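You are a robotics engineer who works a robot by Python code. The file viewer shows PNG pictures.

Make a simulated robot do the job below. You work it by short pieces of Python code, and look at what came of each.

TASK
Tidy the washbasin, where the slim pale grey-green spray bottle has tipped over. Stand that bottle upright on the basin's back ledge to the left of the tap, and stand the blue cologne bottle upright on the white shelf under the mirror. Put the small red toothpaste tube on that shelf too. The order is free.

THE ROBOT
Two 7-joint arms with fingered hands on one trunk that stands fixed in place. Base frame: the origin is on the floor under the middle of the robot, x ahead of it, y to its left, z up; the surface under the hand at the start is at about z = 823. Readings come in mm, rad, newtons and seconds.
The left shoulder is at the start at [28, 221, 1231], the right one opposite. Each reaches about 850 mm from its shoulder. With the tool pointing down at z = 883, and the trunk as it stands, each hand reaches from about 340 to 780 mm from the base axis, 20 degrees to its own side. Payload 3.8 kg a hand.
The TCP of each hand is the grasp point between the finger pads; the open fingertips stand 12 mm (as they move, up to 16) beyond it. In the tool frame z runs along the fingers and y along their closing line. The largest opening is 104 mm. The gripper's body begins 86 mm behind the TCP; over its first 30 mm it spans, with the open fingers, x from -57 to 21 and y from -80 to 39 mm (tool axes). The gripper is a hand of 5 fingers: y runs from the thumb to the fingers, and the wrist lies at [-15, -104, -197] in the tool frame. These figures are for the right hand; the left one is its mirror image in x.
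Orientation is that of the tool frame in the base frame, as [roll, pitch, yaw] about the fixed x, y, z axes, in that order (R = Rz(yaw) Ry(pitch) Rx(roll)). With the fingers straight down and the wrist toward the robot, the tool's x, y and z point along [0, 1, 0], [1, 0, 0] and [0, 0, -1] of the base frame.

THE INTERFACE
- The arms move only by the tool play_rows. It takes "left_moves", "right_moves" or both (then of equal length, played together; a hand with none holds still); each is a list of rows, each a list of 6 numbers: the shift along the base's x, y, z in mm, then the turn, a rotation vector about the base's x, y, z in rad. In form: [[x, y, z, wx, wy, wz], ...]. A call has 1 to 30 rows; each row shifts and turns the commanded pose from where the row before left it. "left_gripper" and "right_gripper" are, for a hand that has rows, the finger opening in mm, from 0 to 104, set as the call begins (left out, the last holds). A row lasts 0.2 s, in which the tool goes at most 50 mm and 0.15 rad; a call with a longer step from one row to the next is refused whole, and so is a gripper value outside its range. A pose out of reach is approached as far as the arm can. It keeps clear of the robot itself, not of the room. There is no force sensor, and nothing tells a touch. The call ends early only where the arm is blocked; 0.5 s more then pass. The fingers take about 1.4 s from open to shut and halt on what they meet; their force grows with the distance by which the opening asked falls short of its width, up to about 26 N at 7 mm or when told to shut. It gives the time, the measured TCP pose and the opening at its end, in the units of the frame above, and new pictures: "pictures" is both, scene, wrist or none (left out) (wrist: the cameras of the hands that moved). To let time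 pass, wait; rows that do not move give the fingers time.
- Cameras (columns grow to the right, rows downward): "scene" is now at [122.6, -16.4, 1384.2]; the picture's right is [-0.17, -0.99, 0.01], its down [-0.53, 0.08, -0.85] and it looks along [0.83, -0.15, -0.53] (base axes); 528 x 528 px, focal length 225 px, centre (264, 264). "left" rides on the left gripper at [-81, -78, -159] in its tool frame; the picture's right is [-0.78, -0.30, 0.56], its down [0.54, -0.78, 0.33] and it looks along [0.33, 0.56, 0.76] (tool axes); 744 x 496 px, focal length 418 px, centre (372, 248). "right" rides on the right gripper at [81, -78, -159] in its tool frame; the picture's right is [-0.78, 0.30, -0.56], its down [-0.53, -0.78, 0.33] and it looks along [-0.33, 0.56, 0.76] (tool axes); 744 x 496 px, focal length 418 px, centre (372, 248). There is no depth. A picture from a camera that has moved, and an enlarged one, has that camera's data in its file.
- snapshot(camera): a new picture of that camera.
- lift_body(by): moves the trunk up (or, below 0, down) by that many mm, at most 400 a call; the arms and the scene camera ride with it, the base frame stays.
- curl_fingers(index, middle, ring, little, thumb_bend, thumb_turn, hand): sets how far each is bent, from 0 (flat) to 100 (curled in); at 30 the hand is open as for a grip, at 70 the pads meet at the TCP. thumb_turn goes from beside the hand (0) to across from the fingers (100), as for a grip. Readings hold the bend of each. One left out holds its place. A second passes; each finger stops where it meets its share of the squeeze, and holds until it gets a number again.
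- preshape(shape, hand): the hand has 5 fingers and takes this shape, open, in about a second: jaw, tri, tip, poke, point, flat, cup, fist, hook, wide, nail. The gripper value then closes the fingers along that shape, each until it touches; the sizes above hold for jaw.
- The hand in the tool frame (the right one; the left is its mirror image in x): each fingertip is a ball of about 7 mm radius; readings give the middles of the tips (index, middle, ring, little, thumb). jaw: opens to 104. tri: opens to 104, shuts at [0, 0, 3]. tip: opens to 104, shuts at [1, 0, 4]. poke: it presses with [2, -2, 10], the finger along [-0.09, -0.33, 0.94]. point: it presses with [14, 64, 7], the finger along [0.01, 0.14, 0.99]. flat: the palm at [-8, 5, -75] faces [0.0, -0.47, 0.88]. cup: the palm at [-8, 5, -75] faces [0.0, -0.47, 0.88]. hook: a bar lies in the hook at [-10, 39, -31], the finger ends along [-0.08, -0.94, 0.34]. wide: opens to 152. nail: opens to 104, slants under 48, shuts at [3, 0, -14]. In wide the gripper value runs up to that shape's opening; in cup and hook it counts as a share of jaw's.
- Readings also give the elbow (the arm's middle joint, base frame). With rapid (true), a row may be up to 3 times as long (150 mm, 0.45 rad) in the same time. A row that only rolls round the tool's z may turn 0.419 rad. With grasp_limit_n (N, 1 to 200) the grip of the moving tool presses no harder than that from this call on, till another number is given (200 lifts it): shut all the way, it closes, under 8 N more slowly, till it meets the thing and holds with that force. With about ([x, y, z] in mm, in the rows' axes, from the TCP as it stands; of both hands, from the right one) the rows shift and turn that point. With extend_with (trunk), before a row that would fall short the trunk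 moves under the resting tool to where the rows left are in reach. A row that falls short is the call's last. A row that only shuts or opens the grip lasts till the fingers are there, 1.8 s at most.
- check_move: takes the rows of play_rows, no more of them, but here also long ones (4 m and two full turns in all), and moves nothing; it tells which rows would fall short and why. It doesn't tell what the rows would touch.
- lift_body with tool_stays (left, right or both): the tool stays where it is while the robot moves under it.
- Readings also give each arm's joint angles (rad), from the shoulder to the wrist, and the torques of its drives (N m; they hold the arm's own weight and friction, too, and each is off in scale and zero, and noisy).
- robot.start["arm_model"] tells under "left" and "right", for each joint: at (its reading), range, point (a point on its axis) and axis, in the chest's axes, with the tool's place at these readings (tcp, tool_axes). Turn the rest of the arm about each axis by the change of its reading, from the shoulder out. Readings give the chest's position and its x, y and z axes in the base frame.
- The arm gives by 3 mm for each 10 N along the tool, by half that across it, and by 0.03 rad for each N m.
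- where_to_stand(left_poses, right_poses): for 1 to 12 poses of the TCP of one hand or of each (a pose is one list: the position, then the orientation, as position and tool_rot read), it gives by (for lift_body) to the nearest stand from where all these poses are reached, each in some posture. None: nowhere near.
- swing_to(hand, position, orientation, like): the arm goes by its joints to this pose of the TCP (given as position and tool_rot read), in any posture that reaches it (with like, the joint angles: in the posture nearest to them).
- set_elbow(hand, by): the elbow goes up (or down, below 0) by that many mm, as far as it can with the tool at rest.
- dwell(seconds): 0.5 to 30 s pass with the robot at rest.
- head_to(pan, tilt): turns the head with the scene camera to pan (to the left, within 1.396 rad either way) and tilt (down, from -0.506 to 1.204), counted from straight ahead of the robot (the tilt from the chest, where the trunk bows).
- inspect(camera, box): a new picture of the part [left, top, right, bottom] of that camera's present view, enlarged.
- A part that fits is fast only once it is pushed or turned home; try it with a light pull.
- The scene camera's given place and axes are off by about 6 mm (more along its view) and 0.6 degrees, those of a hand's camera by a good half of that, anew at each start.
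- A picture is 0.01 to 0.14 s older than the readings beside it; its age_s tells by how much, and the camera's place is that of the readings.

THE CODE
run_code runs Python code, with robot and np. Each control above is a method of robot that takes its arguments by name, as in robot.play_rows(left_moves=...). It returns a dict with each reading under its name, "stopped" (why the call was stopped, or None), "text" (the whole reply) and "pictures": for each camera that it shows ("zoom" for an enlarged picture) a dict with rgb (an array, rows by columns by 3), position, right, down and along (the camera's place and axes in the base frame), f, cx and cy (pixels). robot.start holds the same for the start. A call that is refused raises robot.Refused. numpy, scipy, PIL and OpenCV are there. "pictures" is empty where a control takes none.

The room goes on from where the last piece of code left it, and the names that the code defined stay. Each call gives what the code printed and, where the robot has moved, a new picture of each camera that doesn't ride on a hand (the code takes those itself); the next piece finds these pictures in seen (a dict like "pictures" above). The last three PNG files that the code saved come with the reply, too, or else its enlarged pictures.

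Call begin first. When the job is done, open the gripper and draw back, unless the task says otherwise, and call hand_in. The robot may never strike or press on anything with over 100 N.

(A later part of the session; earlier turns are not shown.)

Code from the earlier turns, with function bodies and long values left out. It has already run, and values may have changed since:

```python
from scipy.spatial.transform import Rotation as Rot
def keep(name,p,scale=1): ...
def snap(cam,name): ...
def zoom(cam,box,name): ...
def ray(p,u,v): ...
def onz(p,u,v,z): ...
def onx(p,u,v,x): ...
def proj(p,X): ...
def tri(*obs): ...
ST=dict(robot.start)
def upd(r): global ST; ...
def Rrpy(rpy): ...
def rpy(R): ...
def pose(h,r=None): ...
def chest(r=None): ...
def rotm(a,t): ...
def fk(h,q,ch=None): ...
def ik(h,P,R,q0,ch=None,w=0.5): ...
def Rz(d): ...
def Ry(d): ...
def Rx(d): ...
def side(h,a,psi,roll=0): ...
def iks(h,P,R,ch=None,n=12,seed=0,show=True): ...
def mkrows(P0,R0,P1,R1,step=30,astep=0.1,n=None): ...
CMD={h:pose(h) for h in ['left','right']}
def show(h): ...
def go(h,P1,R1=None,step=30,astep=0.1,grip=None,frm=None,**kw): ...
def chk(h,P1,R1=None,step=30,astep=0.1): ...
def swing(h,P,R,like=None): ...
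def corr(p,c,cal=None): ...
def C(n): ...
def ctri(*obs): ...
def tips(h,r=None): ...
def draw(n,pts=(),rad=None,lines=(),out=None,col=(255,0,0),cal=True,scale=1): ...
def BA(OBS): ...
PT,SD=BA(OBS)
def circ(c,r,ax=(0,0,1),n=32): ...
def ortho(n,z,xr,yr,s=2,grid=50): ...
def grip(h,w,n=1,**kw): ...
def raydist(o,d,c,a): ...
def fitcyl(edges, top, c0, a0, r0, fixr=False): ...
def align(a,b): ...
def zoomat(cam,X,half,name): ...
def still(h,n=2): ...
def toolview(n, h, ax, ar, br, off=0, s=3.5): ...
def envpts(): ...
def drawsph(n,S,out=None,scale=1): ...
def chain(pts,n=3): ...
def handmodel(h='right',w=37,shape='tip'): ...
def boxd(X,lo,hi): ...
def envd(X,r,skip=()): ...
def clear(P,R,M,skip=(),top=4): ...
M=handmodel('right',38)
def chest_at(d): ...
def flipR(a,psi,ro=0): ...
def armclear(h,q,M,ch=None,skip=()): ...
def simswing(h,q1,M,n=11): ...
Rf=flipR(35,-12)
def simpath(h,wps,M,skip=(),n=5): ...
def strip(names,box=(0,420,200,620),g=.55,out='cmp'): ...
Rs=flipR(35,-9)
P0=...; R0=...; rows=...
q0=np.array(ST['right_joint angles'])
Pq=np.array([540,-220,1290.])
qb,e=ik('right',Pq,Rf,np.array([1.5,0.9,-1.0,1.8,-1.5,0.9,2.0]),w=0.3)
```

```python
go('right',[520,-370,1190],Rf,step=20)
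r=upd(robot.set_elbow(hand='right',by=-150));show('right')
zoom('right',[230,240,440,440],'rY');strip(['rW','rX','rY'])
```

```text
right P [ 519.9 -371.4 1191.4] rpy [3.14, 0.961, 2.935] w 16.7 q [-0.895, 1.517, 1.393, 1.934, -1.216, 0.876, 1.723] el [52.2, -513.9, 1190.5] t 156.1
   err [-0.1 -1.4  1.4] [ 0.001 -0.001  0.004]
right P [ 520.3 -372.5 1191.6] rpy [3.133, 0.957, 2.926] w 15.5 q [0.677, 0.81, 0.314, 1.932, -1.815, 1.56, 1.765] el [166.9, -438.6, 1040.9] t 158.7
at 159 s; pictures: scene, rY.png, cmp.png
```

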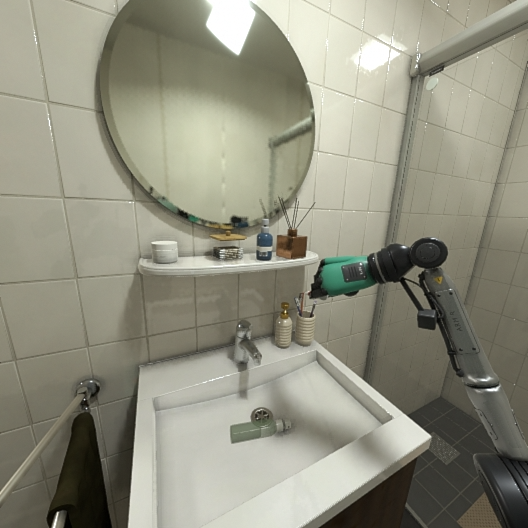

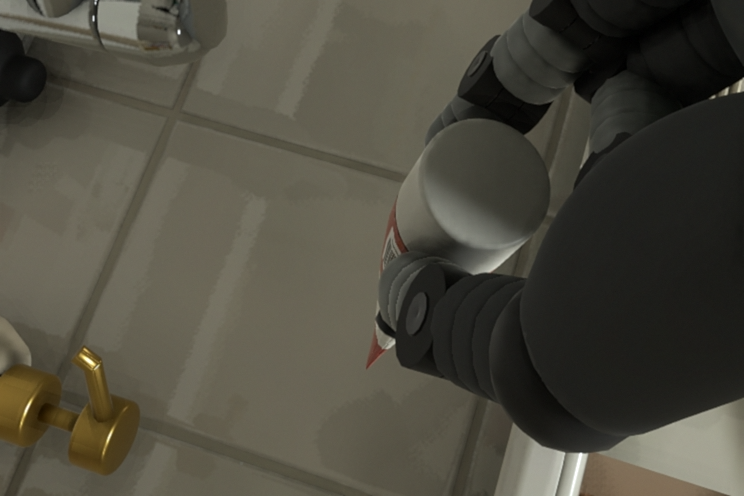

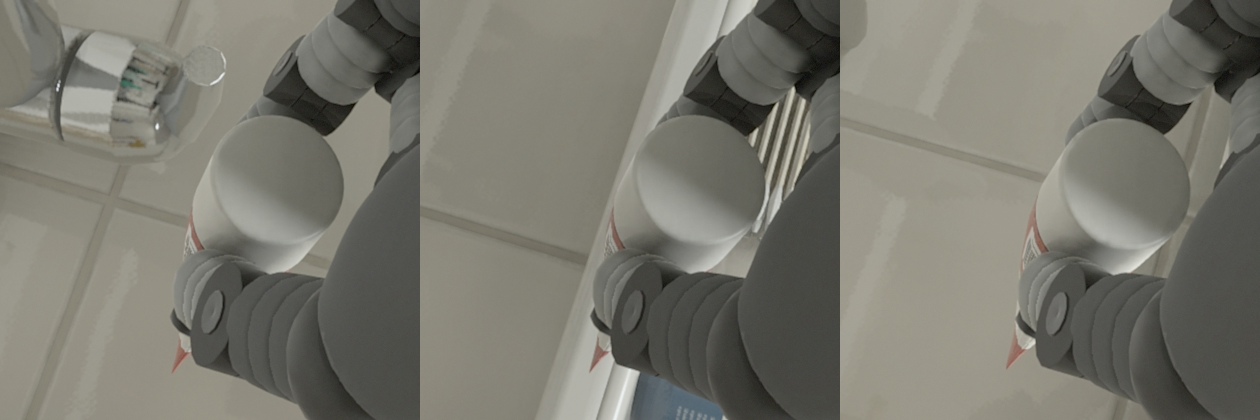

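```python
rows=[];P0,R0=CMD['right']
for P1,R1 in [([570,-250,1280],Rf),([640,-135,1282],Rs),([744,-128,1270],Rs),([744,-128,1256],Rs)]:
    rows+=mkrows(P0,R0,P1,R1,step=35);P0,R0=np.array(P1,float),R1
t=robot.check_move(right_moves=rows)['text'];print(len(rows),t)
if 'every row is in reach' in t:
    upd(robot.play_rows(right_moves=rows));CMD['right']=(P0,R0);show('right');print(ST['right_fingertips'])
    zoom('right',[230,240,440,440],'rZ')
```

```text
13 every row is in reach
right fingertips at the last pose, as now bent (base frame): [[749.0, -115.0, 1255.0], [701.0, -124.0, 1299.0], [704.0, -127.0, 1316.0], [707.0, -128.0, 1329.0], [744.0, -147.0, 1257.0]]
right P [ 744.  -128.2 1258.6] rpy [3.141, 0.956, 2.982] w 15.0 q [1.562, 0.258, -0.518, 1.002, -2.169, 1.216, 1.794] el [324.9, -284.6, 1182.7] t 161.9
[[0.1, 14.8, 5.2], [-8.9, -3.9, -58.9], [-25.1, -4.9, -64.7], [-37.3, -6.3, -69.8], [2.8, -18.2, 2.7]]
at 162 s; pictures: scene, rZ.png
```

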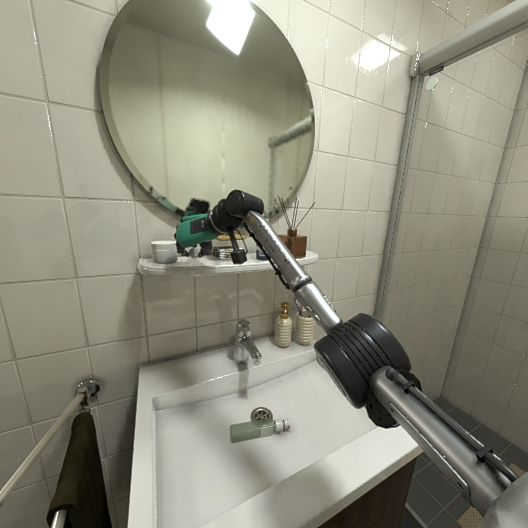

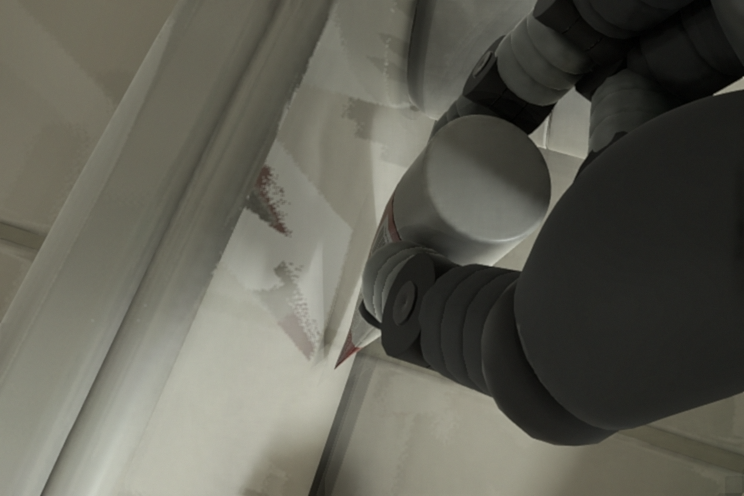

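```python
go('right',[744,-128,1244.5],Rs,step=4);print(ST['right_fingertips'],ST['right_joint torques'])
zoom('right',[230,240,440,440],'rZ2');strip(['rZ','rZ2'])
```

```text
right P [ 743.9 -129.2 1247.8] rpy [3.141, 0.956, 2.982] w 15.2 q [1.531, 0.269, -0.522, 1.031, -2.171, 1.206, 1.799] el [323.2, -284.4, 1174.5] t 162.9
   err [-0.1 -1.2  3.3] [ 0.001  0.004 -0.002]
[[0.1, 14.8, 5.2], [-9.7, -3.2, -56.4], [-24.5, -4.2, -63.8], [-35.7, -6.8, -69.5], [-0.4, -18.0, 3.0]] [18.22, -0.49, 3.25, 5.0, 0.4, -1.06, -0.01]
at 163 s; pictures: scene, rZ2.png, cmp.png
```

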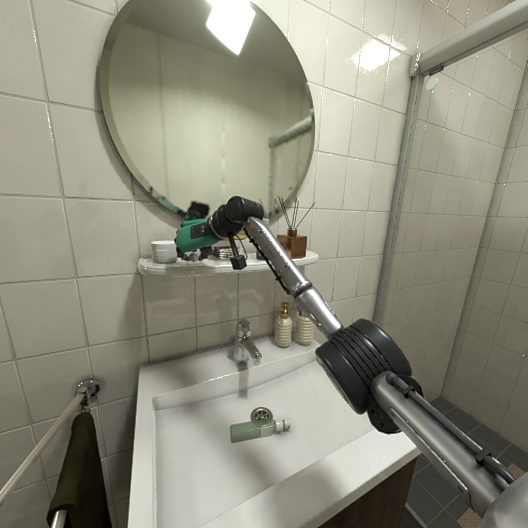

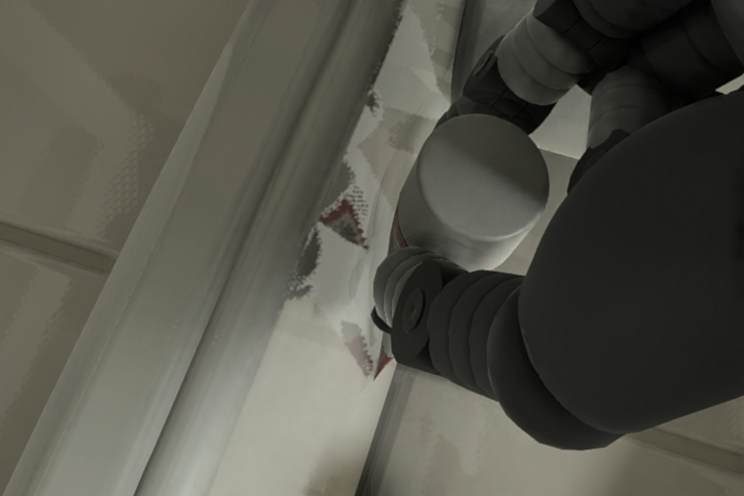

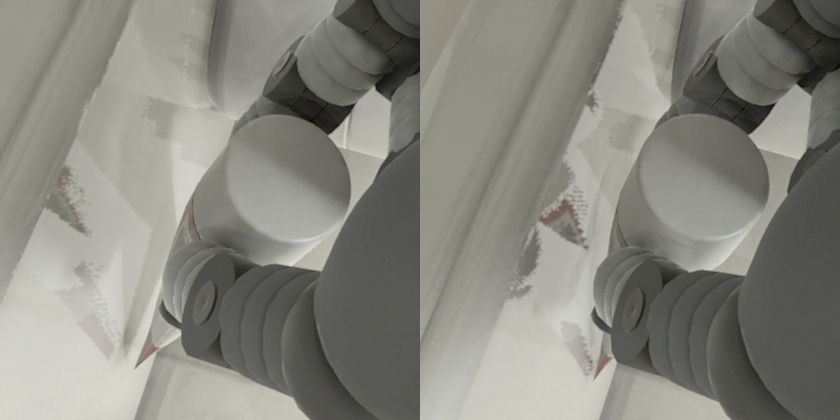

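```python
go('right',[744,-128,1240.5],Rs,step=2);print(ST['right_fingertips'],ST['right_joint torques'])
zoom('right',[230,240,440,440],'rZ3')
grip('right',26);grip('right',36)
zoom('right',[230,240,440,440],'rZ4');strip(['rZ2','rZ3','rZ4'])
```

```text
right P [ 744.  -128.  1243.2] rpy [3.141, 0.956, 2.982] w 15.1 q [1.518, 0.272, -0.522, 1.044, -2.173, 1.201, 1.803] el [323.7, -284.2, 1169.5] t 163.6
   err [0.  0.  2.7] [ 0.001  0.004 -0.002]
[[0.1, 14.8, 5.2], [-9.7, -3.2, -56.4], [-24.5, -4.2, -63.8], [-35.7, -6.8, -69.5], [-0.4, -18.0, 3.0]] [18.19, -0.51, 3.3, 5.08, 0.37, -1.08, 0.02]
right tip w 27.6 bend [59.0, 95.0, 96.0, 98.0, 60.0, 100.0] 
   tips [[1.1, 21.0, 3.9], [-8.3, -2.5, -50.1], [-24.5, -5.4, -56.6], [-36.5, -9.3, -64.0], [0.3, -21.4, 2.4]]
right tip w 34.8 bend [56.0, 93.0, 95.0, 96.0, 57.0, 100.0] 
   tips [[1.2, 24.0, 4.1], [-8.4, -3.8, -47.1], [-24.3, -7.1, -55.9], [-35.4, -8.5, -61.9], [0.3, -26.3, 2.3]]
at 166 s; pictures: scene, rZ3.png, rZ4.png, cmp.png
```

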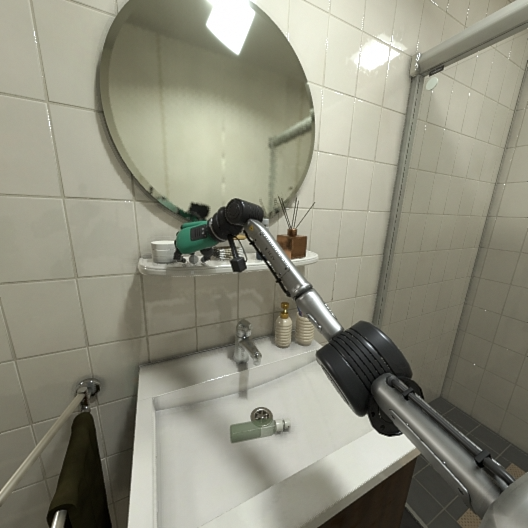

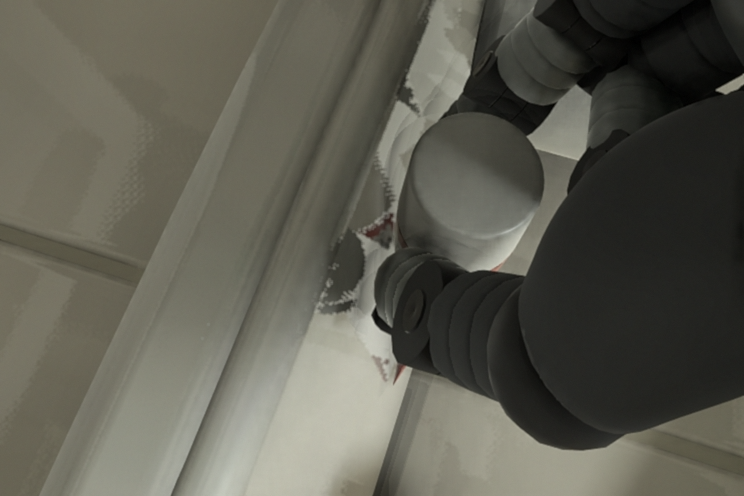

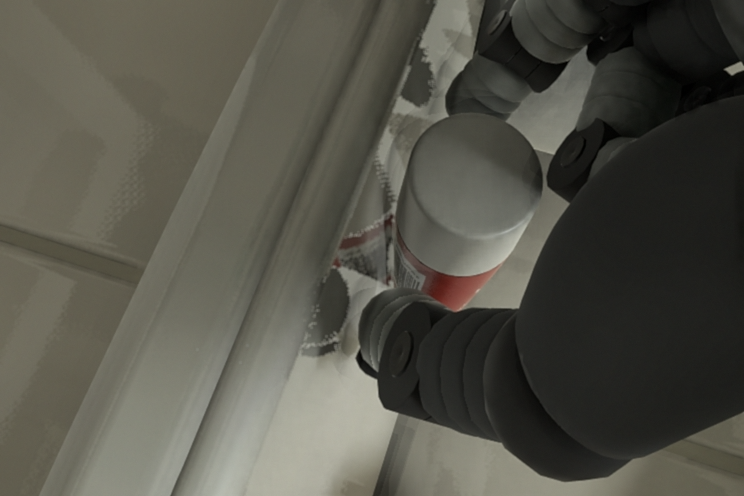

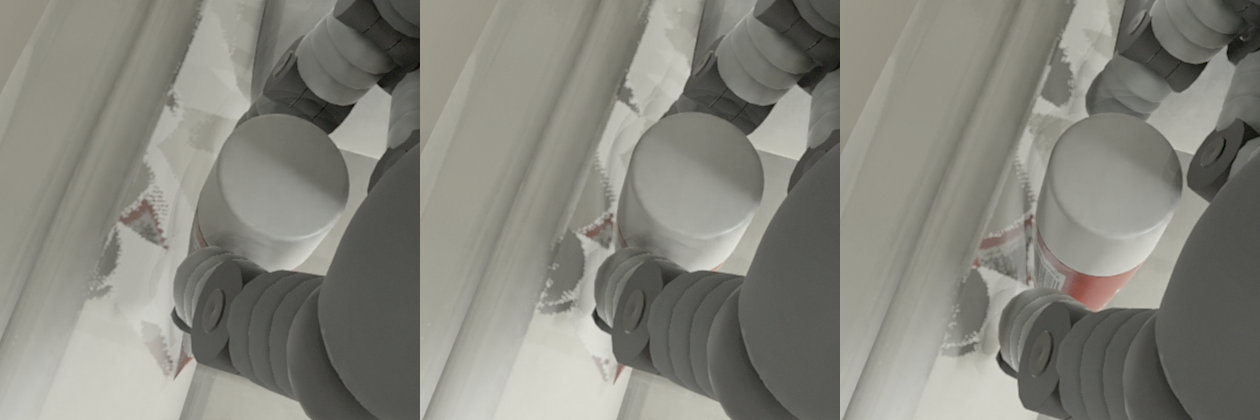

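```python
go('right',[726,-125,1266],Rs,step=6)
go('right',[640,-135,1290],Rs,step=20)
snap('right','rAA')
go('right',[540,-380,1230],Rf,step=35)
upd(robot.head_to(pan=-0.25,tilt=0.35))
zoomat('scene',[760,-200,1250],70,'sAA')
```

```text
right P [ 725.7 -125.7 1267.5] rpy [3.141, 0.956, 2.982] w 34.9 q [1.527, 0.272, -0.49, 1.108, -2.199, 1.271, 1.847] el [324.1, -288.7, 1178.3] t 167.3
   err [-0.3 -0.7  1.5] [ 0.001  0.004 -0.002]
right P [ 641.6 -134.7 1291.8] rpy [3.141, 0.956, 2.982] w 35.2 q [1.435, 0.407, -0.445, 1.52, -2.168, 1.456, 2.054] el [310.1, -324.8, 1151.7] t 168.9
   err [1.6 0.3 1.8] [ 0.001  0.004 -0.002]
right P [ 539.1 -379.8 1232. ] rpy [3.138, 0.963, 2.934] w 35.2 q [0.883, 0.878, 0.164, 1.787, -1.778, 1.553, 1.766] el [188.4, -449.4, 1081.2] t 171.1
   err [-0.9  0.2  2. ] [ 0.001 -0.003  0.005]
at 172 s; pictures: scene, rAA.png, sAA.png
```

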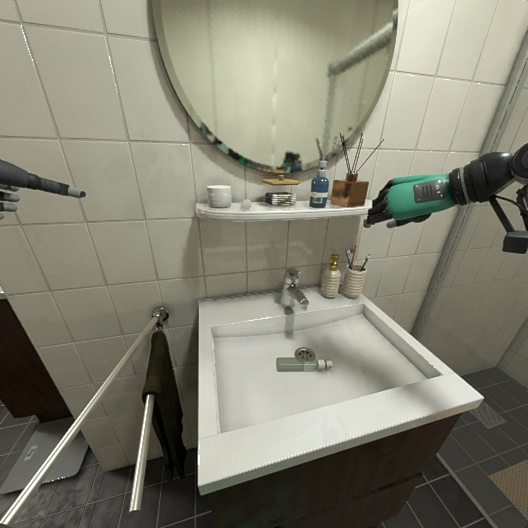

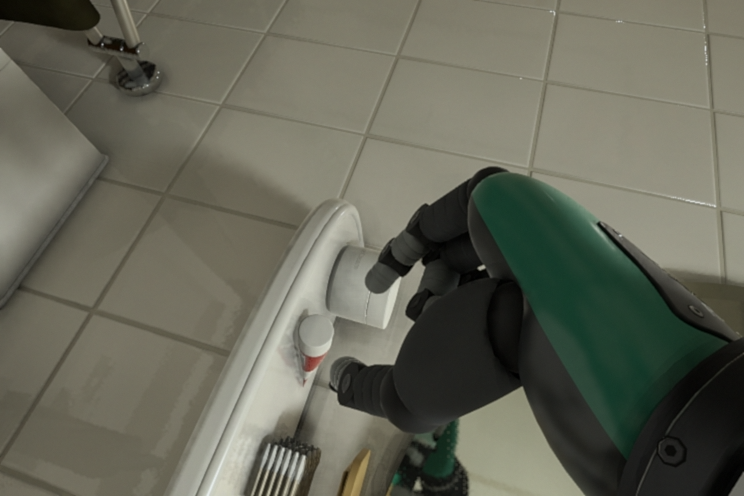

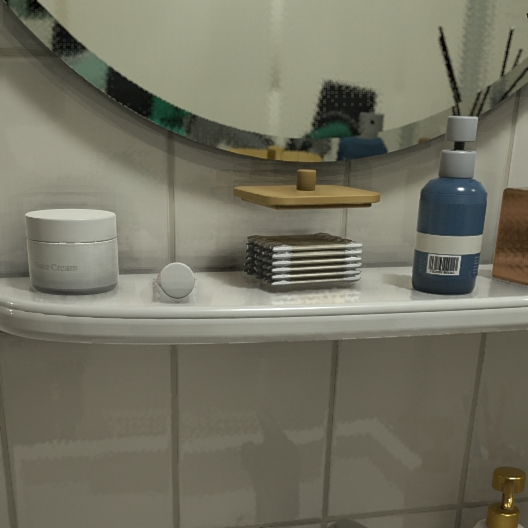

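```python
cg,ag,rg_=fitcyl([('sE',70,324),('sE',140,326),('sE',70,393),('sE',150,396),('sE',230,400),('r1',85,276),('r1',160,335),('r1',45,314),('r1',150,399),('lA',520,417),('lA',560,439),('lA',503,448),('lA',570,487),('l1',535,398),('l1',610,374),('l1',555,438),('l1',660,407)],
  [('sE',57,357),('r1',58,290),('l1',536,419),('lA',503,429),('lB',451,449)],PT['greenbot'],[-.19,-.98,0],17)
print(ctri(('sE',333,370),('r1',234,431),('rA',277,489)))
print('rail',ctri(('lB',21,242),('s0',78,446)),ctri(('l0',547,484),('s0',172,443)),ctri(('lB',380,130),('lA',288,156),('l2',417,308)))
def pickR(ag,ap=5):
    x=-np.array(ag);z=np.array([0,0,-1.]);z-=x*(z@x);z/=np.linalg.norm(z);y=np.cross(z,x)
    return np.array([x,y,z]).T@rotm([0,1,0],np.radians(ap))
Rk=pickR(ag);Gk=cg+ag*76;print(Rk,Gk)
ML=handmodel('left',70,'tri')
ch=(np.array([57.6,-0.3,1029.9]),rotm([0,1,0],0.3065))
print(clear(Gk,Rk,ML))
iks('left',Gk,Rk,ch);iks('left',Gk+[0,0,150],Rk,ch)
Rpl=side('left',5,-35)
print(clear(np.array([772,-130,968.]),Rpl,ML))
iks('left',[772,-130,968],Rpl,ch)
```

```text
c [ 562.2 -174.7  841.5] a [-0.178 -0.982 -0.06 ] r 18.1 res [-0.2  0.8  1.4  0.8  0.7 -0.8  0.2 -0.2  1.   0.6  0.9 -2.7 -2.5 -1.2 -0.4  1.2  0.6] [0.1 0.5 0.  0.5 0.7 0.3 0.5 0.1 0.1 0.7 0.2 0.2 0.5 1.3 0.1]
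(array([ 532.7, -327.4,  835.4]), [1.9, 2.5, 1.1])
rail (array([354.2, 290.2, 886. ]), [2.8, 2.8]) (array([349.8, 134.7, 833. ]), [1.0, 1.0]) (array([785.1, 154.5, 899.2]), [8.6, 4.9, 4.0])
[[ 0.177  0.984  0.026]
 [ 0.973 -0.178  0.144]
 [ 0.147  0.    -0.989]] [ 548.697 -249.328  836.971]
[(48.1, 'spout3', 'palm'), (56.0, 'spout2', 'palm'), (89.1, 'front', 'cam'), (94.2, 'spout', 'palm')]
left [ 548.697 -249.328  836.971] 0
left [ 548.697 -249.328  986.971] 0
[(26.8, 'ledge', 'little'), (40.4, 'wall', 'index'), (52.4, 'lrim', 'palm'), (74.0, 'tap', 'thumb')]
left [772, -130, 968] 12
    0.09 [ 1.21 -0.31 -0.66  1.1   2.36  0.94 -0.62] [324. 115. 868.]
    0.09 [ 2.03 -0.08 -1.96  1.1   0.28 -1.14 -2.92] [ 383.  169. 1052.]
    0.05 [ 1.18 -0.35 -0.6   1.1  -0.84 -0.91  2.49] [317. 105. 864.]
    0.03 [ 1.17 -0.37 -0.57  1.1  -0.86 -0.9   2.47] [314. 101. 863.]
at 172 s; pictures: none, as the robot has not moved
```

```python
def pickRR(ag,ap=10):
    x=-np.array(ag);z=np.array([0,0,-1.]);z-=x*(z@x);z/=np.linalg.norm(z);y=np.cross(z,x)
    return np.array([x,y,z]).T@rotm([0,1,0],np.radians(ap))
AP=12
Rk=pickRR(ag,AP);Gk=cg+ag*70;print(Rk,Gk)
MR=handmodel('right',60,'tri')
print(clear(Gk,Rk,MR))
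for psi in [-10,-25]:
    Rpl=flipR(AP,psi);print(psi,clear(np.array([772,-120,962.]),Rpl,MR),Rk.T@ag,Rpl.T@[0,0,1])
print(ST['chest position'])
Rpl=flipR(AP,-20)
simpath('right',[([520,-280,1050],Rk),(Gk,Rk),([530,-250,1020],Rk),([600,-130,1020],Rpl),([772,-120,985],Rpl),([772,-120,962],Rpl)],MR,n=3)
```

```text
[[ 0.172  0.984  0.048]
 [ 0.948 -0.178  0.262]
 [ 0.266  0.    -0.964]] [ 549.766 -243.435  837.331]
[(48.8, 'spout3', 'palm'), (57.3, 'spout2', 'palm'), (78.7, 'front', 'wrist'), (96.2, 'spout', 'palm')]
-10 [(54.3, 'ledge', 'index'), (56.0, 'wall', 'middle'), (58.5, 'spout3', 'wrist'), (59.9, 'spout2', 'wrist')] [-0.978 -0.    -0.208] [-0.978 -0.    -0.208]
-25 [(47.3, 'wall', 'middle'), (54.3, 'ledge', 'index'), (80.1, 'lrim', 'index'), (85.7, 'tap', 'thumb')] [-0.978 -0.    -0.208] [-0.978 -0.    -0.208]
[-0.9, -0.6, 1193.3]
[ 533. -347. 1170.] e=0 [ 0.76  0.76  0.15  1.97 -2.09  1.57  2.47] el [ 189. -427. 1044.] [(116.2, 'shelf', 'middle'), (155.2, 'blue', 'middle')] (137, 'front', 0)
[ 527. -313. 1110.] e=0 [ 0.72  0.49  0.16  2.02 -2.47  1.78  2.98] el [ 212. -362.  999.] [(120.5, 'shelf', 'middle'), (122.3, 'lever', 'index')] (89, 'front', 0)
[ 520. -280. 1050.] e=44 [ 0.72 -0.01  0.46  1.99 -2.84  1.96  2.98] el [ 230. -231.  967.] [(87.1, 'spout3', 'middle'), (91.3, 'spout2', 'middle')] (55, 'front', 0)
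[ 530. -268.  979.] e=38 [ 0.55 -0.06  0.43  1.97 -2.84  1.76  2.98] el [ 190. -217.  939.] [(49.8, 'spout3', 'index'), (52.8, 'spout2', 'index')] (77, 'front', 0)
[ 540. -256.  908.] e=33 [ 0.42 -0.08  0.4   1.89 -2.84  1.56  2.98] el [ 157. -208.  922.] [(38.7, 'spout3', 'index'), (46.8, 'spout2', 'index')] (86, 'front', 4)
[ 550. -243.  837.] e=27 [ 0.34 -0.09  0.35  1.76 -2.84  1.35  2.98] el [ 135. -205.  913.] [(54.8, 'spout3', 'palm'), (63.5, 'spout2', 'palm')] (53, 'front', 5)
[ 543. -246.  898.] e=34 [ 0.4  -0.1   0.38  1.88 -2.84  1.52  2.98] el [ 153. -204.  920.] [(40.4, 'spout3', 'index'), (47.9, 'spout2', 'index')] (82, 'front', 4)
[ 537. -248.  959.] e=42 [ 0.5  -0.09  0.4   1.95 -2.84  1.69  2.98] el [ 179. -207.  932.] [(38.2, 'spout3', 'middle'), (42.5, 'spout2', 'middle')] (86, 'front', 0)
[ 530. -250. 1020.] e=50 [ 0.63 -0.07  0.42  1.99 -2.84  1.85  2.98] el [ 211. -213.  952.] [(59.7, 'spout3', 'middle'), (63.3, 'spout2', 'middle')] (64, 'front', 0)
[ 553. -210. 1020.] e=21 [ 0.51  0.26 -0.05  2.1  -2.84  1.53  2.98] el [ 179. -295.  942.] [(70.3, 'spout3', 'middle'), (72.6, 'spout2', 'middle')] (90, 'front', 0)
[ 577. -170. 1020.] e=20 [ 0.64  0.73 -0.55  2.12 -2.84  1.12  2.98] el [ 179. -404. 1008.] [(92.9, 'spout3', 'thumb'), (94.7, 'spout2', 'thumb')] (120, 'front', 0)
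[ 600. -130. 1020.] e=5 [ 0.21 -0.38  0.03  2.06 -2.84  0.88  1.07] el [  97. -114.  923.] [(54.7, 'front', 'cam'), (101.7, 'spout3', 'thumb')] (107, 'front', 5)
[ 657. -127. 1008.] e=3 [ 0.38 -0.38  0.09  1.82 -2.84  0.81  1.04] el [ 143. -116.  937.] [(63.5, 'front', 'cam'), (91.4, 'spout2', 'thumb')] (86, 'front', 4)
[ 715. -123.  997.] e=0 [ 0.56 -0.34  0.14  1.54 -2.83  0.7   1.04] el [ 187. -128.  955.] [(86.5, 'tap', 'thumb'), (89.0, 'ledge', 'index')] (73, 'front', 3)
[ 772. -120.  985.] e=0 [ 0.75 -0.27  0.16  1.21 -2.76  0.55  1.01] el [ 234. -147.  983.] [(50.1, 'wall', 'middle'), (77.3, 'ledge', 'index')] (63, 'front', 0)
[ 772. -120.  977.] e=0 [ 0.74 -0.27  0.15  1.19 -2.74  0.54  0.99] el [ 233. -149.  982.] [(50.1, 'wall', 'middle'), (69.7, 'ledge', 'index')] (62, 'front', 0)
[ 772. -120.  970.] e=0 [ 0.74 -0.26  0.15  1.18 -2.71  0.52  0.98] el [ 232. -151.  980.] [(50.1, 'wall', 'middle'), (62.0, 'ledge', 'index')] (62, 'front', 0)
[ 772. -120.  962.] e=0 [ 0.73 -0.25  0.14  1.16 -2.69  0.5   0.96] el [ 231. -153.  979.] [(50.1, 'wall', 'middle'), (54.3, 'ledge', 'index')] (62, 'front', 0)
at 172 s; pictures: none, as the robot has not moved
```

```python
Ppre=np.array([510,-270,1020.])
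qk,e=ik('right',Ppre,Rk,np.array([0.6,0.8,-0.3,1.9,0.3,-1.6,0.3]),w=0.3);print(qk,e)
simswing('right',qk,MR)
def simpath2(h,start,q,wps,M,n=3,ch=None):
    P0,R0=start
    for P1,R1 in wps:
        w=Rot.from_matrix(R1@R0.T).as_rotvec()
        for t in np.linspace(0,1,n+1)[1:]:
            P=P0+(np.array(P1)-P0)*t;R=Rot.from_rotvec(w*t).as_matrix()@R0
            q,e=ik(h,P,R,q,ch,w=1.0);c,a=armclear(h,q,M,ch)
            print(P.round(0),f'e={e:.0f}',q.round(2),'el',fk(h,q,ch)[2][3].round(0),c,a)
        P0,R0=np.array(P1,float),R1
simpath2('right',(Ppre,Rk),qk,[(Gk,Rk),([530,-230,1000],Rk),([620,-130,1040],Rpl),([772,-120,985],Rpl),([772,-120,962],Rpl)],MR)
```

```text
[ 0.519  0.562  0.034  2.067  0.66  -1.722  0.557] 0.0002982319838003864
0.0 tcp [ 540. -381. 1233.] wr [ 369. -452. 1358.] el [ 189. -450. 1082.] ([(122.0, 'shelf', 'middle'), (152.9, 'diff', 'middle')], (167, 'front', 0))
0.1 tcp [ 555. -313. 1289.] wr [ 378. -438. 1342.] el [ 190. -443. 1071.] ([(126.5, 'shelf', 'thumb'), (148.8, 'diff', 'thumb')], (158, 'front', 0))
0.2 tcp [ 550. -275. 1352.] wr [ 385. -424. 1326.] el [ 190. -437. 1060.] ([(150.1, 'blue', 'thumb'), (153.4, 'shelf', 'thumb')], (149, 'front', 0))
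0.3 tcp [ 540. -276. 1408.] wr [ 391. -410. 1309.] el [ 190. -430. 1049.] ([(161.2, 'blue', 'thumb'), (189.3, 'diff', 'thumb')], (141, 'front', 0))
0.4 tcp [ 542. -308. 1437.] wr [ 395. -396. 1294.] el [ 189. -424. 1039.] ([(162.5, 'blue', 'thumb'), (187.9, 'diff', 'thumb')], (134, 'front', 0))
0.5 tcp [ 561. -354. 1428.] wr [ 398. -383. 1278.] el [ 187. -416. 1028.] ([(144.2, 'blue', 'thumb'), (157.4, 'diff', 'thumb')], (127, 'front', 0))
0.6 tcp [ 591. -389. 1377.] wr [ 400. -369. 1262.] el [ 184. -409. 1017.] ([(110.1, 'diff', 'thumb'), (119.9, 'blue', 'thumb')], (122, 'front', 0))
0.7 tcp [ 616. -397. 1291.] wr [ 401. -356. 1248.] el [ 181. -402. 1007.] ([(70.9, 'shelf', 'thumb'), (73.9, 'diff', 'index')], (118, 'front', 0))
0.8 tcp [ 617. -372. 1189.] wr [ 400. -343. 1233.] el [ 177. -394.  996.] ([(35.0, 'shelf', 'index'), (61.6, 'diff', 'index')], (115, 'front', 0))
0.9 tcp [ 582. -323. 1092.] wr [ 398. -330. 1219.] el [ 172. -386.  987.] ([(83.9, 'lever', 'index'), (89.0, 'shelf', 'index')], (114, 'front', 0))
1.0 tcp [ 510. -270. 1020.] wr [ 395. -317. 1206.] el [ 167. -378.  977.] ([(78.5, 'spout3', 'index'), (82.1, 'spout2', 'index')], (114, 'front', 0))
[ 523. -261.  959.] e=0 [ 0.41  0.53 -0.01  2.01  0.58 -1.56  0.53] el [ 144. -369.  959.] [(49.7, 'spout3', 'index'), (53.2, 'spout2', 'index')] (128, 'front', 0)
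[ 537. -252.  898.] e=0 [ 0.34  0.49 -0.06  1.92  0.51 -1.39  0.51] el [ 129. -357.  945.] [(41.4, 'spout3', 'index'), (48.6, 'spout2', 'index')] (107, 'front', 4)
[ 550. -243.  837.] e=0 [ 0.3   0.44 -0.12  1.79  0.45 -1.23  0.48] el [ 122. -343.  936.] [(48.8, 'spout3', 'palm'), (57.3, 'spout2', 'palm')] (71, 'front', 5)
[ 543. -239.  892.] e=0 [ 0.36  0.46 -0.1   1.9   0.48 -1.38  0.52] el [ 134. -349.  943.] [(40.1, 'spout3', 'middle'), (47.0, 'spout2', 'index')] (101, 'front', 4)
[ 537. -234.  946.] e=0 [ 0.44  0.48 -0.09  1.97  0.51 -1.53  0.56] el [ 154. -353.  954.] [(36.7, 'spout3', 'middle'), (40.3, 'spout2', 'middle')] (117, 'front', 0)
[ 530. -230. 1000.] e=0 [ 0.55  0.48 -0.09  2.02  0.55 -1.68  0.59] el [ 180. -354.  969.] [(56.5, 'spout3', 'middle'), (59.6, 'spout2', 'middle')] (99, 'front', 0)
[ 560. -197. 1013.] e=0 [ 0.63  0.57 -0.38  2.08  0.32 -1.45  0.27] el [ 189. -371.  987.] [(76.7, 'spout3', 'middle'), (77.9, 'spout2', 'middle')] (100, 'front', 0)
[ 590. -163. 1027.] e=0 [ 0.68  0.67 -0.63  2.09  0.12 -1.14 -0.07] el [ 192. -388. 1003.] [(95.1, 'spout3', 'thumb'), (96.4, 'spout2', 'thumb')] (107, 'front', 0)
[ 620. -130. 1040.] e=0 [ 0.79  0.77 -0.85  2.01  0.01 -0.76 -0.45] el [ 197. -409. 1029.] [(79.8, 'front', 'cam'), (105.7, 'spout3', 'thumb')] (121, 'front', 0)
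[ 671. -127. 1022.] e=0 [ 0.86  0.67 -0.89  1.78  0.01 -0.64 -0.48] el [ 221. -384. 1026.] [(83.4, 'front', 'cam'), (93.7, 'lever', 'thumb')] (103, 'front', 0)
[ 721. -123. 1003.] e=0 [ 0.94  0.55 -0.92  1.52  0.02 -0.51 -0.51] el [ 245. -354. 1029.] [(84.3, 'tap', 'thumb'), (90.6, 'spout', 'thumb')] (91, 'front', 0)
[ 772. -120.  985.] e=0 [ 1.03  0.41 -0.96  1.21  0.03 -0.36 -0.53] el [ 272. -317. 1039.] [(50.1, 'wall', 'middle'), (77.3, 'ledge', 'index')] (88, 'front', 0)
[ 772. -120.  977.] e=0 [ 1.02  0.4  -0.95  1.19  0.   -0.35 -0.53] el [ 271. -314. 1035.] [(50.1, 'wall', 'middle'), (69.7, 'ledge', 'index')] (85, 'front', 0)
[ 772. -120.  970.] e=0 [ 1.    0.39 -0.93  1.18 -0.02 -0.33 -0.52] el [ 269. -311. 1032.] [(50.1, 'wall', 'middle'), (62.0, 'ledge', 'index')] (82, 'front', 0)
[ 772. -120.  962.] e=0 [ 0.99  0.38 -0.92  1.16 -0.04 -0.32 -0.52] el [ 268. -308. 1028.] [(50.1, 'wall', 'middle'), (54.3, 'ledge', 'index')] (80, 'front', 0)
at 172 s; pictures: none, as the robot has not moved
```

```python
go('right',[480,-400,1200],Rf)
Ppre=np.array([440,-330,1040.])
qk,e=ik('right',Ppre,Rk,np.array([0.4,0.8,0,2.1,0.6,-1.7,0.6]),w=0.3);print(qk,e)
simswing('right',qk,MR)
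q0=np.array(ST['right_joint angles'])
mc=min(armclear('right',q0+(qk-q0)*t,MR)[0][0][0] for t in np.linspace(0,1,21));print(mc)
if mc>80 and e<1:
    swing('right',Ppre,Rk,qk)
```

```text
right P [ 480.6 -399.3 1202.2] rpy [3.137, 0.962, 2.931] w 35.2 q [0.586, 0.852, 0.489, 1.969, -1.717, 1.634, 1.744] el [147.0, -451.2, 1039.4] t 173.3
   err [0.6 0.7 2.2] [ 0.002 -0.003  0.003]
[ 0.296  0.688  0.356  2.229  0.888 -1.778  0.509] 0.0003668837937475744
0.0 tcp [ 480. -401. 1203.] wr [ 309. -472. 1327.] el [ 147. -450. 1041.] ([(181.9, 'shelf', 'middle'), (208.1, 'diff', 'middle')], (166, 'front', 0))
0.1 tcp [ 493. -339. 1269.] wr [ 314. -463. 1317.] el [ 145. -447. 1035.] ([(181.9, 'shelf', 'thumb'), (204.1, 'diff', 'thumb')], (164, 'front', 0))
0.2 tcp [ 483. -306. 1342.] wr [ 318. -453. 1307.] el [ 142. -444. 1028.] ([(204.6, 'shelf', 'thumb'), (214.1, 'blue', 'thumb')], (162, 'front', 0))
0.3 tcp [ 467. -314. 1406.] wr [ 321. -443. 1296.] el [ 139. -441. 1022.] ([(228.9, 'blue', 'thumb'), (237.5, 'diff', 'thumb')], (161, 'front', 0))
0.4 tcp [ 463. -355. 1442.] wr [ 324. -434. 1286.] el [ 136. -437. 1016.] ([(240.0, 'blue', 'thumb'), (245.6, 'diff', 'thumb')], (160, 'front', 0))
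0.5 tcp [ 479. -408. 1437.] wr [ 326. -424. 1275.] el [ 132. -434. 1009.] ([(228.0, 'diff', 'thumb'), (233.9, 'blue', 'thumb')], (160, 'front', 0))
0.6 tcp [ 510. -449. 1389.] wr [ 327. -415. 1265.] el [ 128. -430. 1003.] ([(188.8, 'diff', 'thumb'), (198.3, 'shelf', 'thumb')], (161, 'front', 0))
0.7 tcp [ 539. -459. 1305.] wr [ 328. -405. 1255.] el [ 124. -426.  997.] ([(147.5, 'shelf', 'thumb'), (154.1, 'diff', 'index')], (162, 'front', 0))
0.8 tcp [ 544. -434. 1205.] wr [ 327. -396. 1245.] el [ 119. -423.  992.] ([(109.2, 'shelf', 'index'), (132.2, 'diff', 'index')], (163, 'front', 0))
0.9 tcp [ 512. -383. 1110.] wr [ 327. -386. 1236.] el [ 114. -419.  986.] ([(146.0, 'shelf', 'index'), (175.3, 'lever', 'index')], (165, 'front', 0))
1.0 tcp [ 440. -330. 1040.] wr [ 325. -377. 1226.] el [ 109. -415.  980.] ([(137.6, 'front', 'thumb'), (159.1, 'spout3', 'index')], (168, 'front', 0))
109.2
right P [ 439.9 -330.9 1039.3] rpy [3.137, -0.271, 1.393] w 35.2 q [0.056, 1.077, 0.389, 2.227, 1.134, -1.452, 0.703] el [59.7, -486.3, 1061.1] t 177.7
at 178 s; pictures: scene
```

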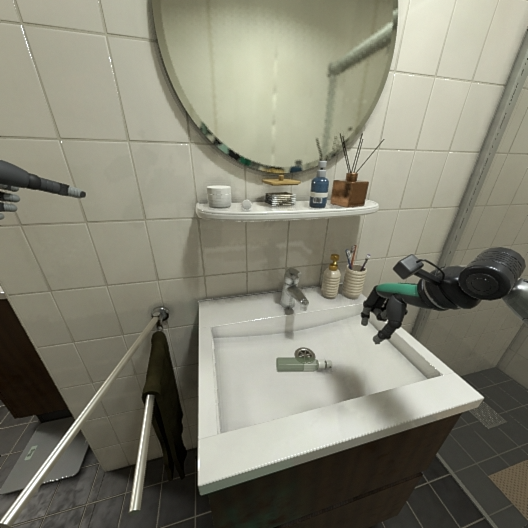

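```python
upd(robot.preshape(shape='tri',hand='right'));grip('right',62)
def campix(h,P,R,X):
    s=-1 if h=='left' else 1
    o=P+R@np.array([81*s,-78,-159.]);r=R@np.array([-.78,.30*s,-.56*s]);d=R@np.array([-.535*s,-.78,.33]);a=R@np.array([-.33*s,.56,.76]);v=np.array(X)-o
    return (np.array([372+418*(v@r)/(v@a),248+418*(v@d)/(v@a)]).round(0),o.round(0))
for a,psi in [(25,-100),(35,-110),(40,-115),(30,-90)]:
    P=np.array([560,110,1030.]);R=side('left',a,psi)
    print(a,psi,campix('left',P,R,Gk),campix('left',P,R,[772,-120,930]),ik('left',P,R,np.array(ST['left_joint angles']))[0].round(2))
```

```text
right tri w 62.6 bend [46.0, 46.0, 95.0, 96.0, 46.0, 99.0] 
   tips [[9.2, 38.0, 3.5], [-9.2, 37.4, 4.0], [-24.9, -7.0, -55.5], [-35.4, -8.5, -61.9], [-0.2, -37.5, 3.2]]
25 -100 (array([521., 359.]), array([ 502.,  232., 1171.])) (array([405., 178.]), array([ 502.,  232., 1171.])) [ 0.58  0.21  0.08  1.63  1.22 -1.4   0.41]
35 -110 (array([538., 292.]), array([ 515.,  215., 1188.])) (array([387., 140.]), array([ 515.,  215., 1188.])) [ 0.73  0.15  0.09  1.51  1.11 -1.62  0.24]
40 -115 (array([542., 261.]), array([ 519.,  206., 1194.])) (array([374., 124.]), array([ 519.,  206., 1194.])) [ 0.79  0.17  0.05  1.45  1.1  -1.68  0.16]
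30 -90 (array([576., 394.]), array([ 482.,  207., 1180.])) (array([458., 194.]), array([ 482.,  207., 1180.])) [ 0.5   0.27  0.01  1.82  1.05 -1.28  0.61]
at 180 s; pictures: scene
```

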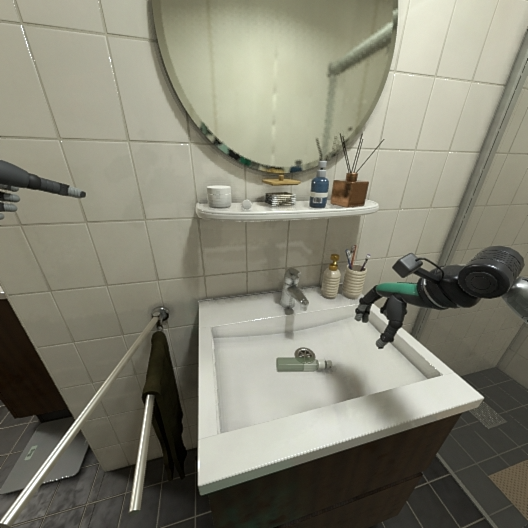

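```python
CMD['left']=pose('left')
Rl3=side('left',20,-100)
go('left',[570,170,1120],side('left',20,-70))
chk('left',[570,100,1010],Rl3)
go('left',[570,100,1010],Rl3)
zoomat('left',Gk,70,'lG')
go('right',Gk+[-25,-10,110],Rk,step=25)
go('right',Gk+[-3,-3,50],Rk,step=15)
snap('right','rG1');zoom('right',[180,220,520,496],'rG2');zoomat('left',Gk+[0,0,20],70,'lG2')
```

```text
left P [ 569.5  169.6 1120.3] rpy [-3.123, 1.229, 1.945] w 103.6 q [0.464, 0.546, 0.003, 2.028, 0.97, -1.038, 1.169] el [155.4, 372.7, 965.7] t 182.7
   err [-0.5 -0.4  0.3] [-0.009  0.003  0.008]
every row is in reach
left fingertips at the last pose, as now bent (base frame): [[627.0, 85.0, 1015.0], [628.0, 90.0, 998.0], [631.0, 99.0, 984.0], [632.0, 122.0, 976.0], [512.0, 108.0, 1010.0]]
left P [ 570.9  100.1 1010.7] rpy [-3.134, 1.226, 1.405] w 103.6 q [0.574, 0.424, -0.162, 1.543, 1.513, -1.115, 0.391] el [187.4, 336.5, 964.7] t 184.4
   err [0.9 0.1 0.7] [-0.004  0.003  0.002]
right P [ 526.2 -253.   946.9] rpy [-3.137, -0.269, 1.392] w 62.9 q [0.504, 0.927, -0.328, 2.002, 0.808, -1.299, 0.834] el [135.3, -447.5, 1029.2] t 186.0
   err [ 1.4  0.4 -0.4] [0.    0.004 0.002]
right P [ 547.7 -247.5  887.8] rpy [-3.137, -0.271, 1.389] w 62.9 q [0.485, 0.838, -0.408, 1.869, 0.703, -1.176, 0.798] el [139.2, -430.3, 1007.6] t 187.4
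   err [ 0.9 -1.1  0.5] [ 0.002  0.004 -0.001]
at 187 s; pictures: scene, rG1.png, rG2.png, lG2.png
```

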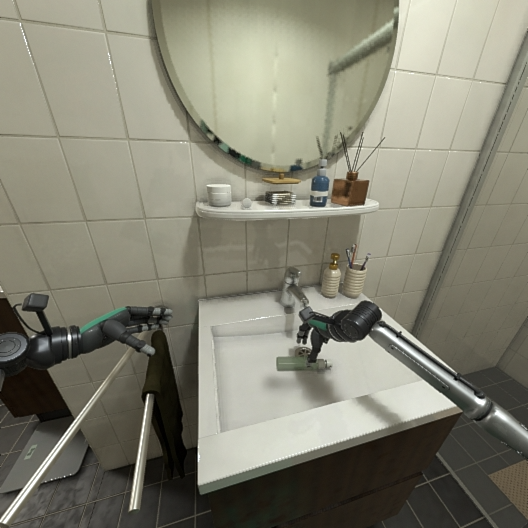

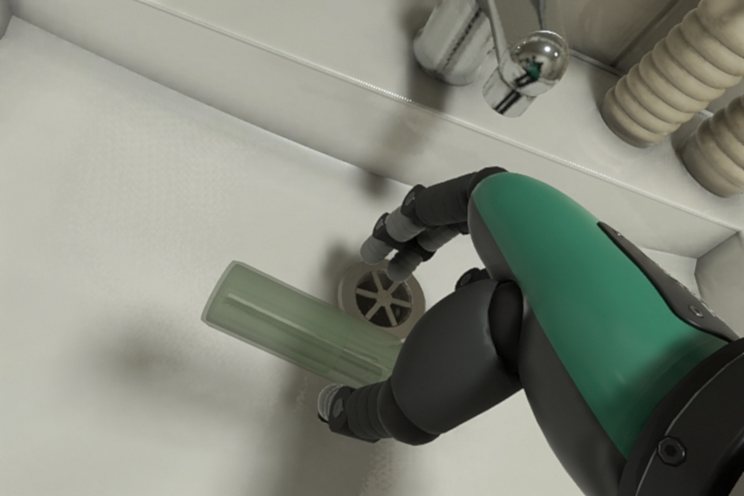

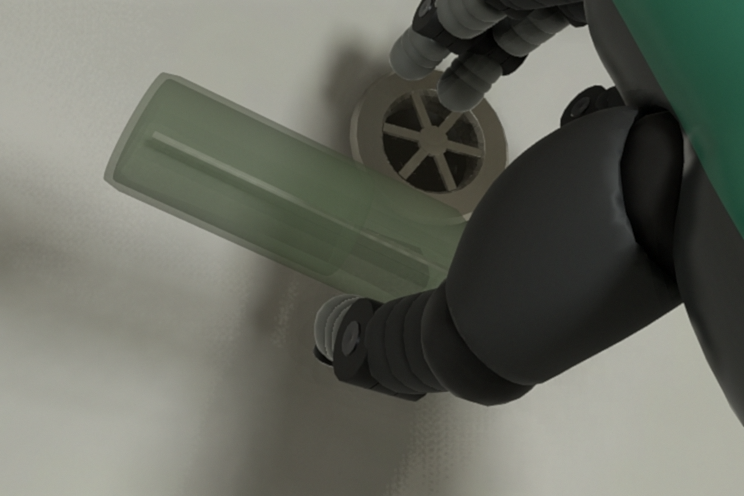

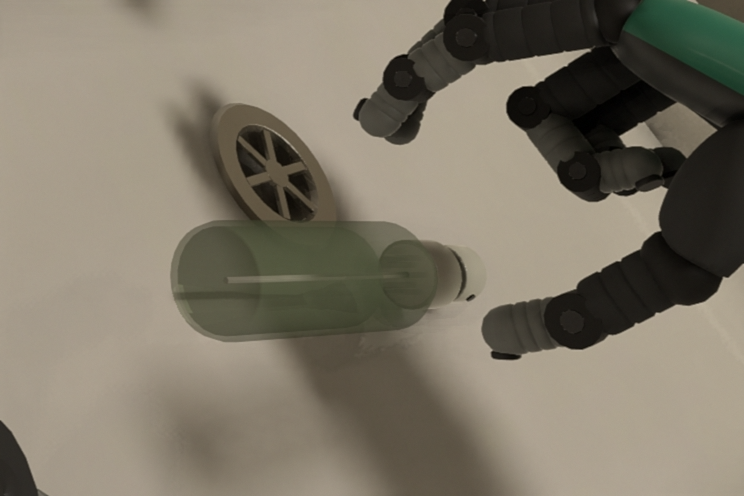

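```python
cg,ag,rg_=fitcyl([('rG2',180,77),('rG2',270,119),('rG2',345,156),('rG2',122,192),('rG2',230,241),('rG2',330,287),('lG2',230,220),('lG2',380,221),('lG2',235,341),('lG2',380,331),('sE',70,324),('sE',70,393),('sE',230,400)],
  [('rG2',134,125),('lG2',215,281),('sE',57,357)],cg,ag,17.5)
L=[circ(cg,rg_,ag),circ(cg+ag*100,rg_,ag),circ(cg+ag*156,10,ag)]
draw('rG2',tips('right')[[0,1,4]],7,lines=L);draw('lG2',tips('right')[[0,1,4]],7,lines=L);draw('sE',lines=L)
```

```text
c [ 562.  -174.4  842. ] a [-0.16  -0.984 -0.081] r 19.0 res [ 0.4  0.8  0.5 -0.8 -0.5 -0.  -0.3 -0.1  0.   0.7 -1.1  0.5 -0.1] [0.5 0.8 0.1 0.6 0.4 0.6 0.  0.6 0.1]
at 187 s; pictures: rG2_d.png, lG2_d.png, sE_d.png
```

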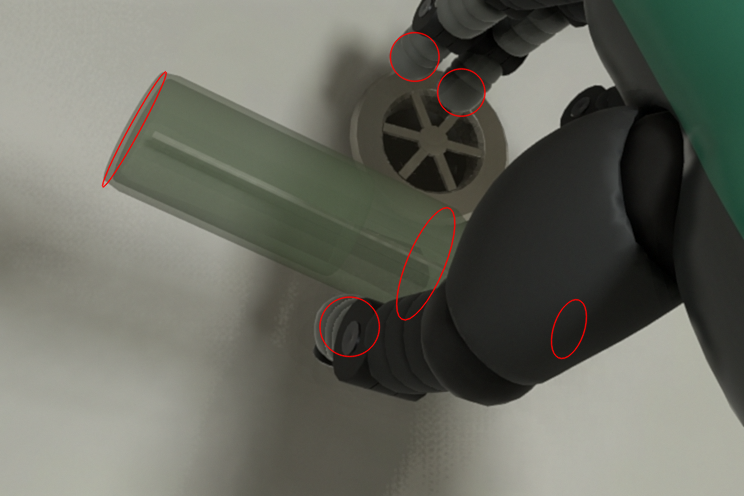

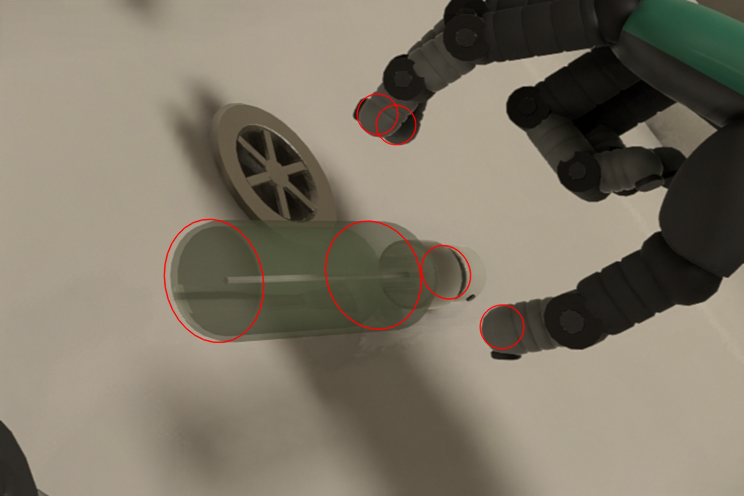

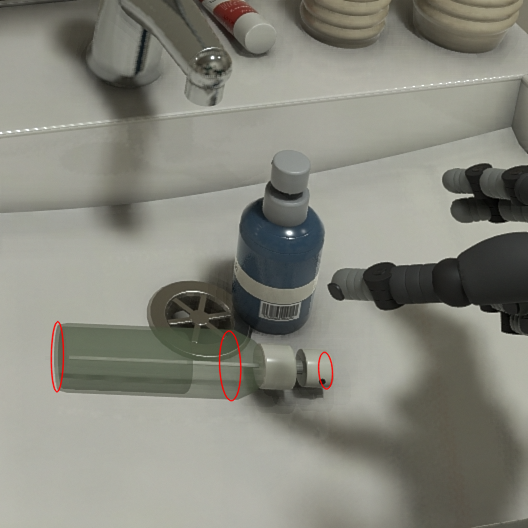

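```python
gt=ctri(('lG2',463,272),('sE',331,370),('r1',234,431),('rA',277,489));gb=ctri(('rG2',136,127),('lG2',218,281),('sE',58,357),('lA',503,429));print(gt,gb)
cg=gb[0];ag=gt[0]-cg;GL=np.linalg.norm(ag);ag/=GL;print(ag,GL)
AP=10
Rk=pickRR(ag,AP);Gk=cg+ag*66-Rk[:,2]*2.5;print(Gk)
go('right',Gk+[0,0,25],Rk,step=10)
go('right',Gk,Rk,step=6);still('right');show('right')
def gcheck():
    for t in tips('right')[[0,1,4]]:
        d=t-cg;rad=d-ag*(d@ag);print('along',round(d@ag,1),'gap',round(np.linalg.norm(rad)-18.5-7,1),'height',round(rad[2],1))
gcheck()
zoom('right',[200,200,500,460],'rG3');zoomat('left',Gk+[0,0,20],60,'lG3')
L=[circ(cg,18.5,ag),circ(cg+ag*66,18.5,ag),circ(cg+ag*GL,10,ag)]
draw('rG3',tips('right')[[0,1,4]],7,lines=L);draw('lG3',tips('right')[[0,1,4]],7,lines=L)
```

```text
(array([ 533.1, -327.2,  835.4]), [0.9, 1.3, 2.3, 1.2]) (array([ 561.2, -174.8,  843.3]), [0.6, 0.5, 0.9, 0.6])
[-0.181 -0.982 -0.051] 155.17016465802953
[ 549.147 -240.171  842.377]
right P [ 549.6 -239.6  868.8] rpy [3.141, -0.23, 1.394] w 62.9 q [0.489, 0.805, -0.456, 1.847, 0.627, -1.171, 0.806] el [145.6, -422.0, 1000.9] t 188.4
   err [0.5 0.6 1.4] [ 0.004 -0.001  0.005]
right P [ 548.6 -239.5  843. ] rpy [3.141, -0.23, 1.394] w 62.9 q [0.456, 0.789, -0.469, 1.812, 0.597, -1.114, 0.803] el [135.5, -419.3, 998.0] t 189.9
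   err [-0.5  0.7  0.6] [ 0.004 -0.001  0.005]
right P [ 548.6 -239.6  843.2] rpy [3.141, -0.23, 1.394] w 62.9 q [0.456, 0.789, -0.468, 1.812, 0.597, -1.114, 0.805] el [135.5, -419.3, 998.0] t 190.3
along 56.0 gap 11.8 height 1.5
along 74.1 gap 11.4 height -2.3
along 65.8 gap 12.6 height 0.1
at 190 s; pictures: scene, lG3.png, rG3_d.png, lG3_d.png
```

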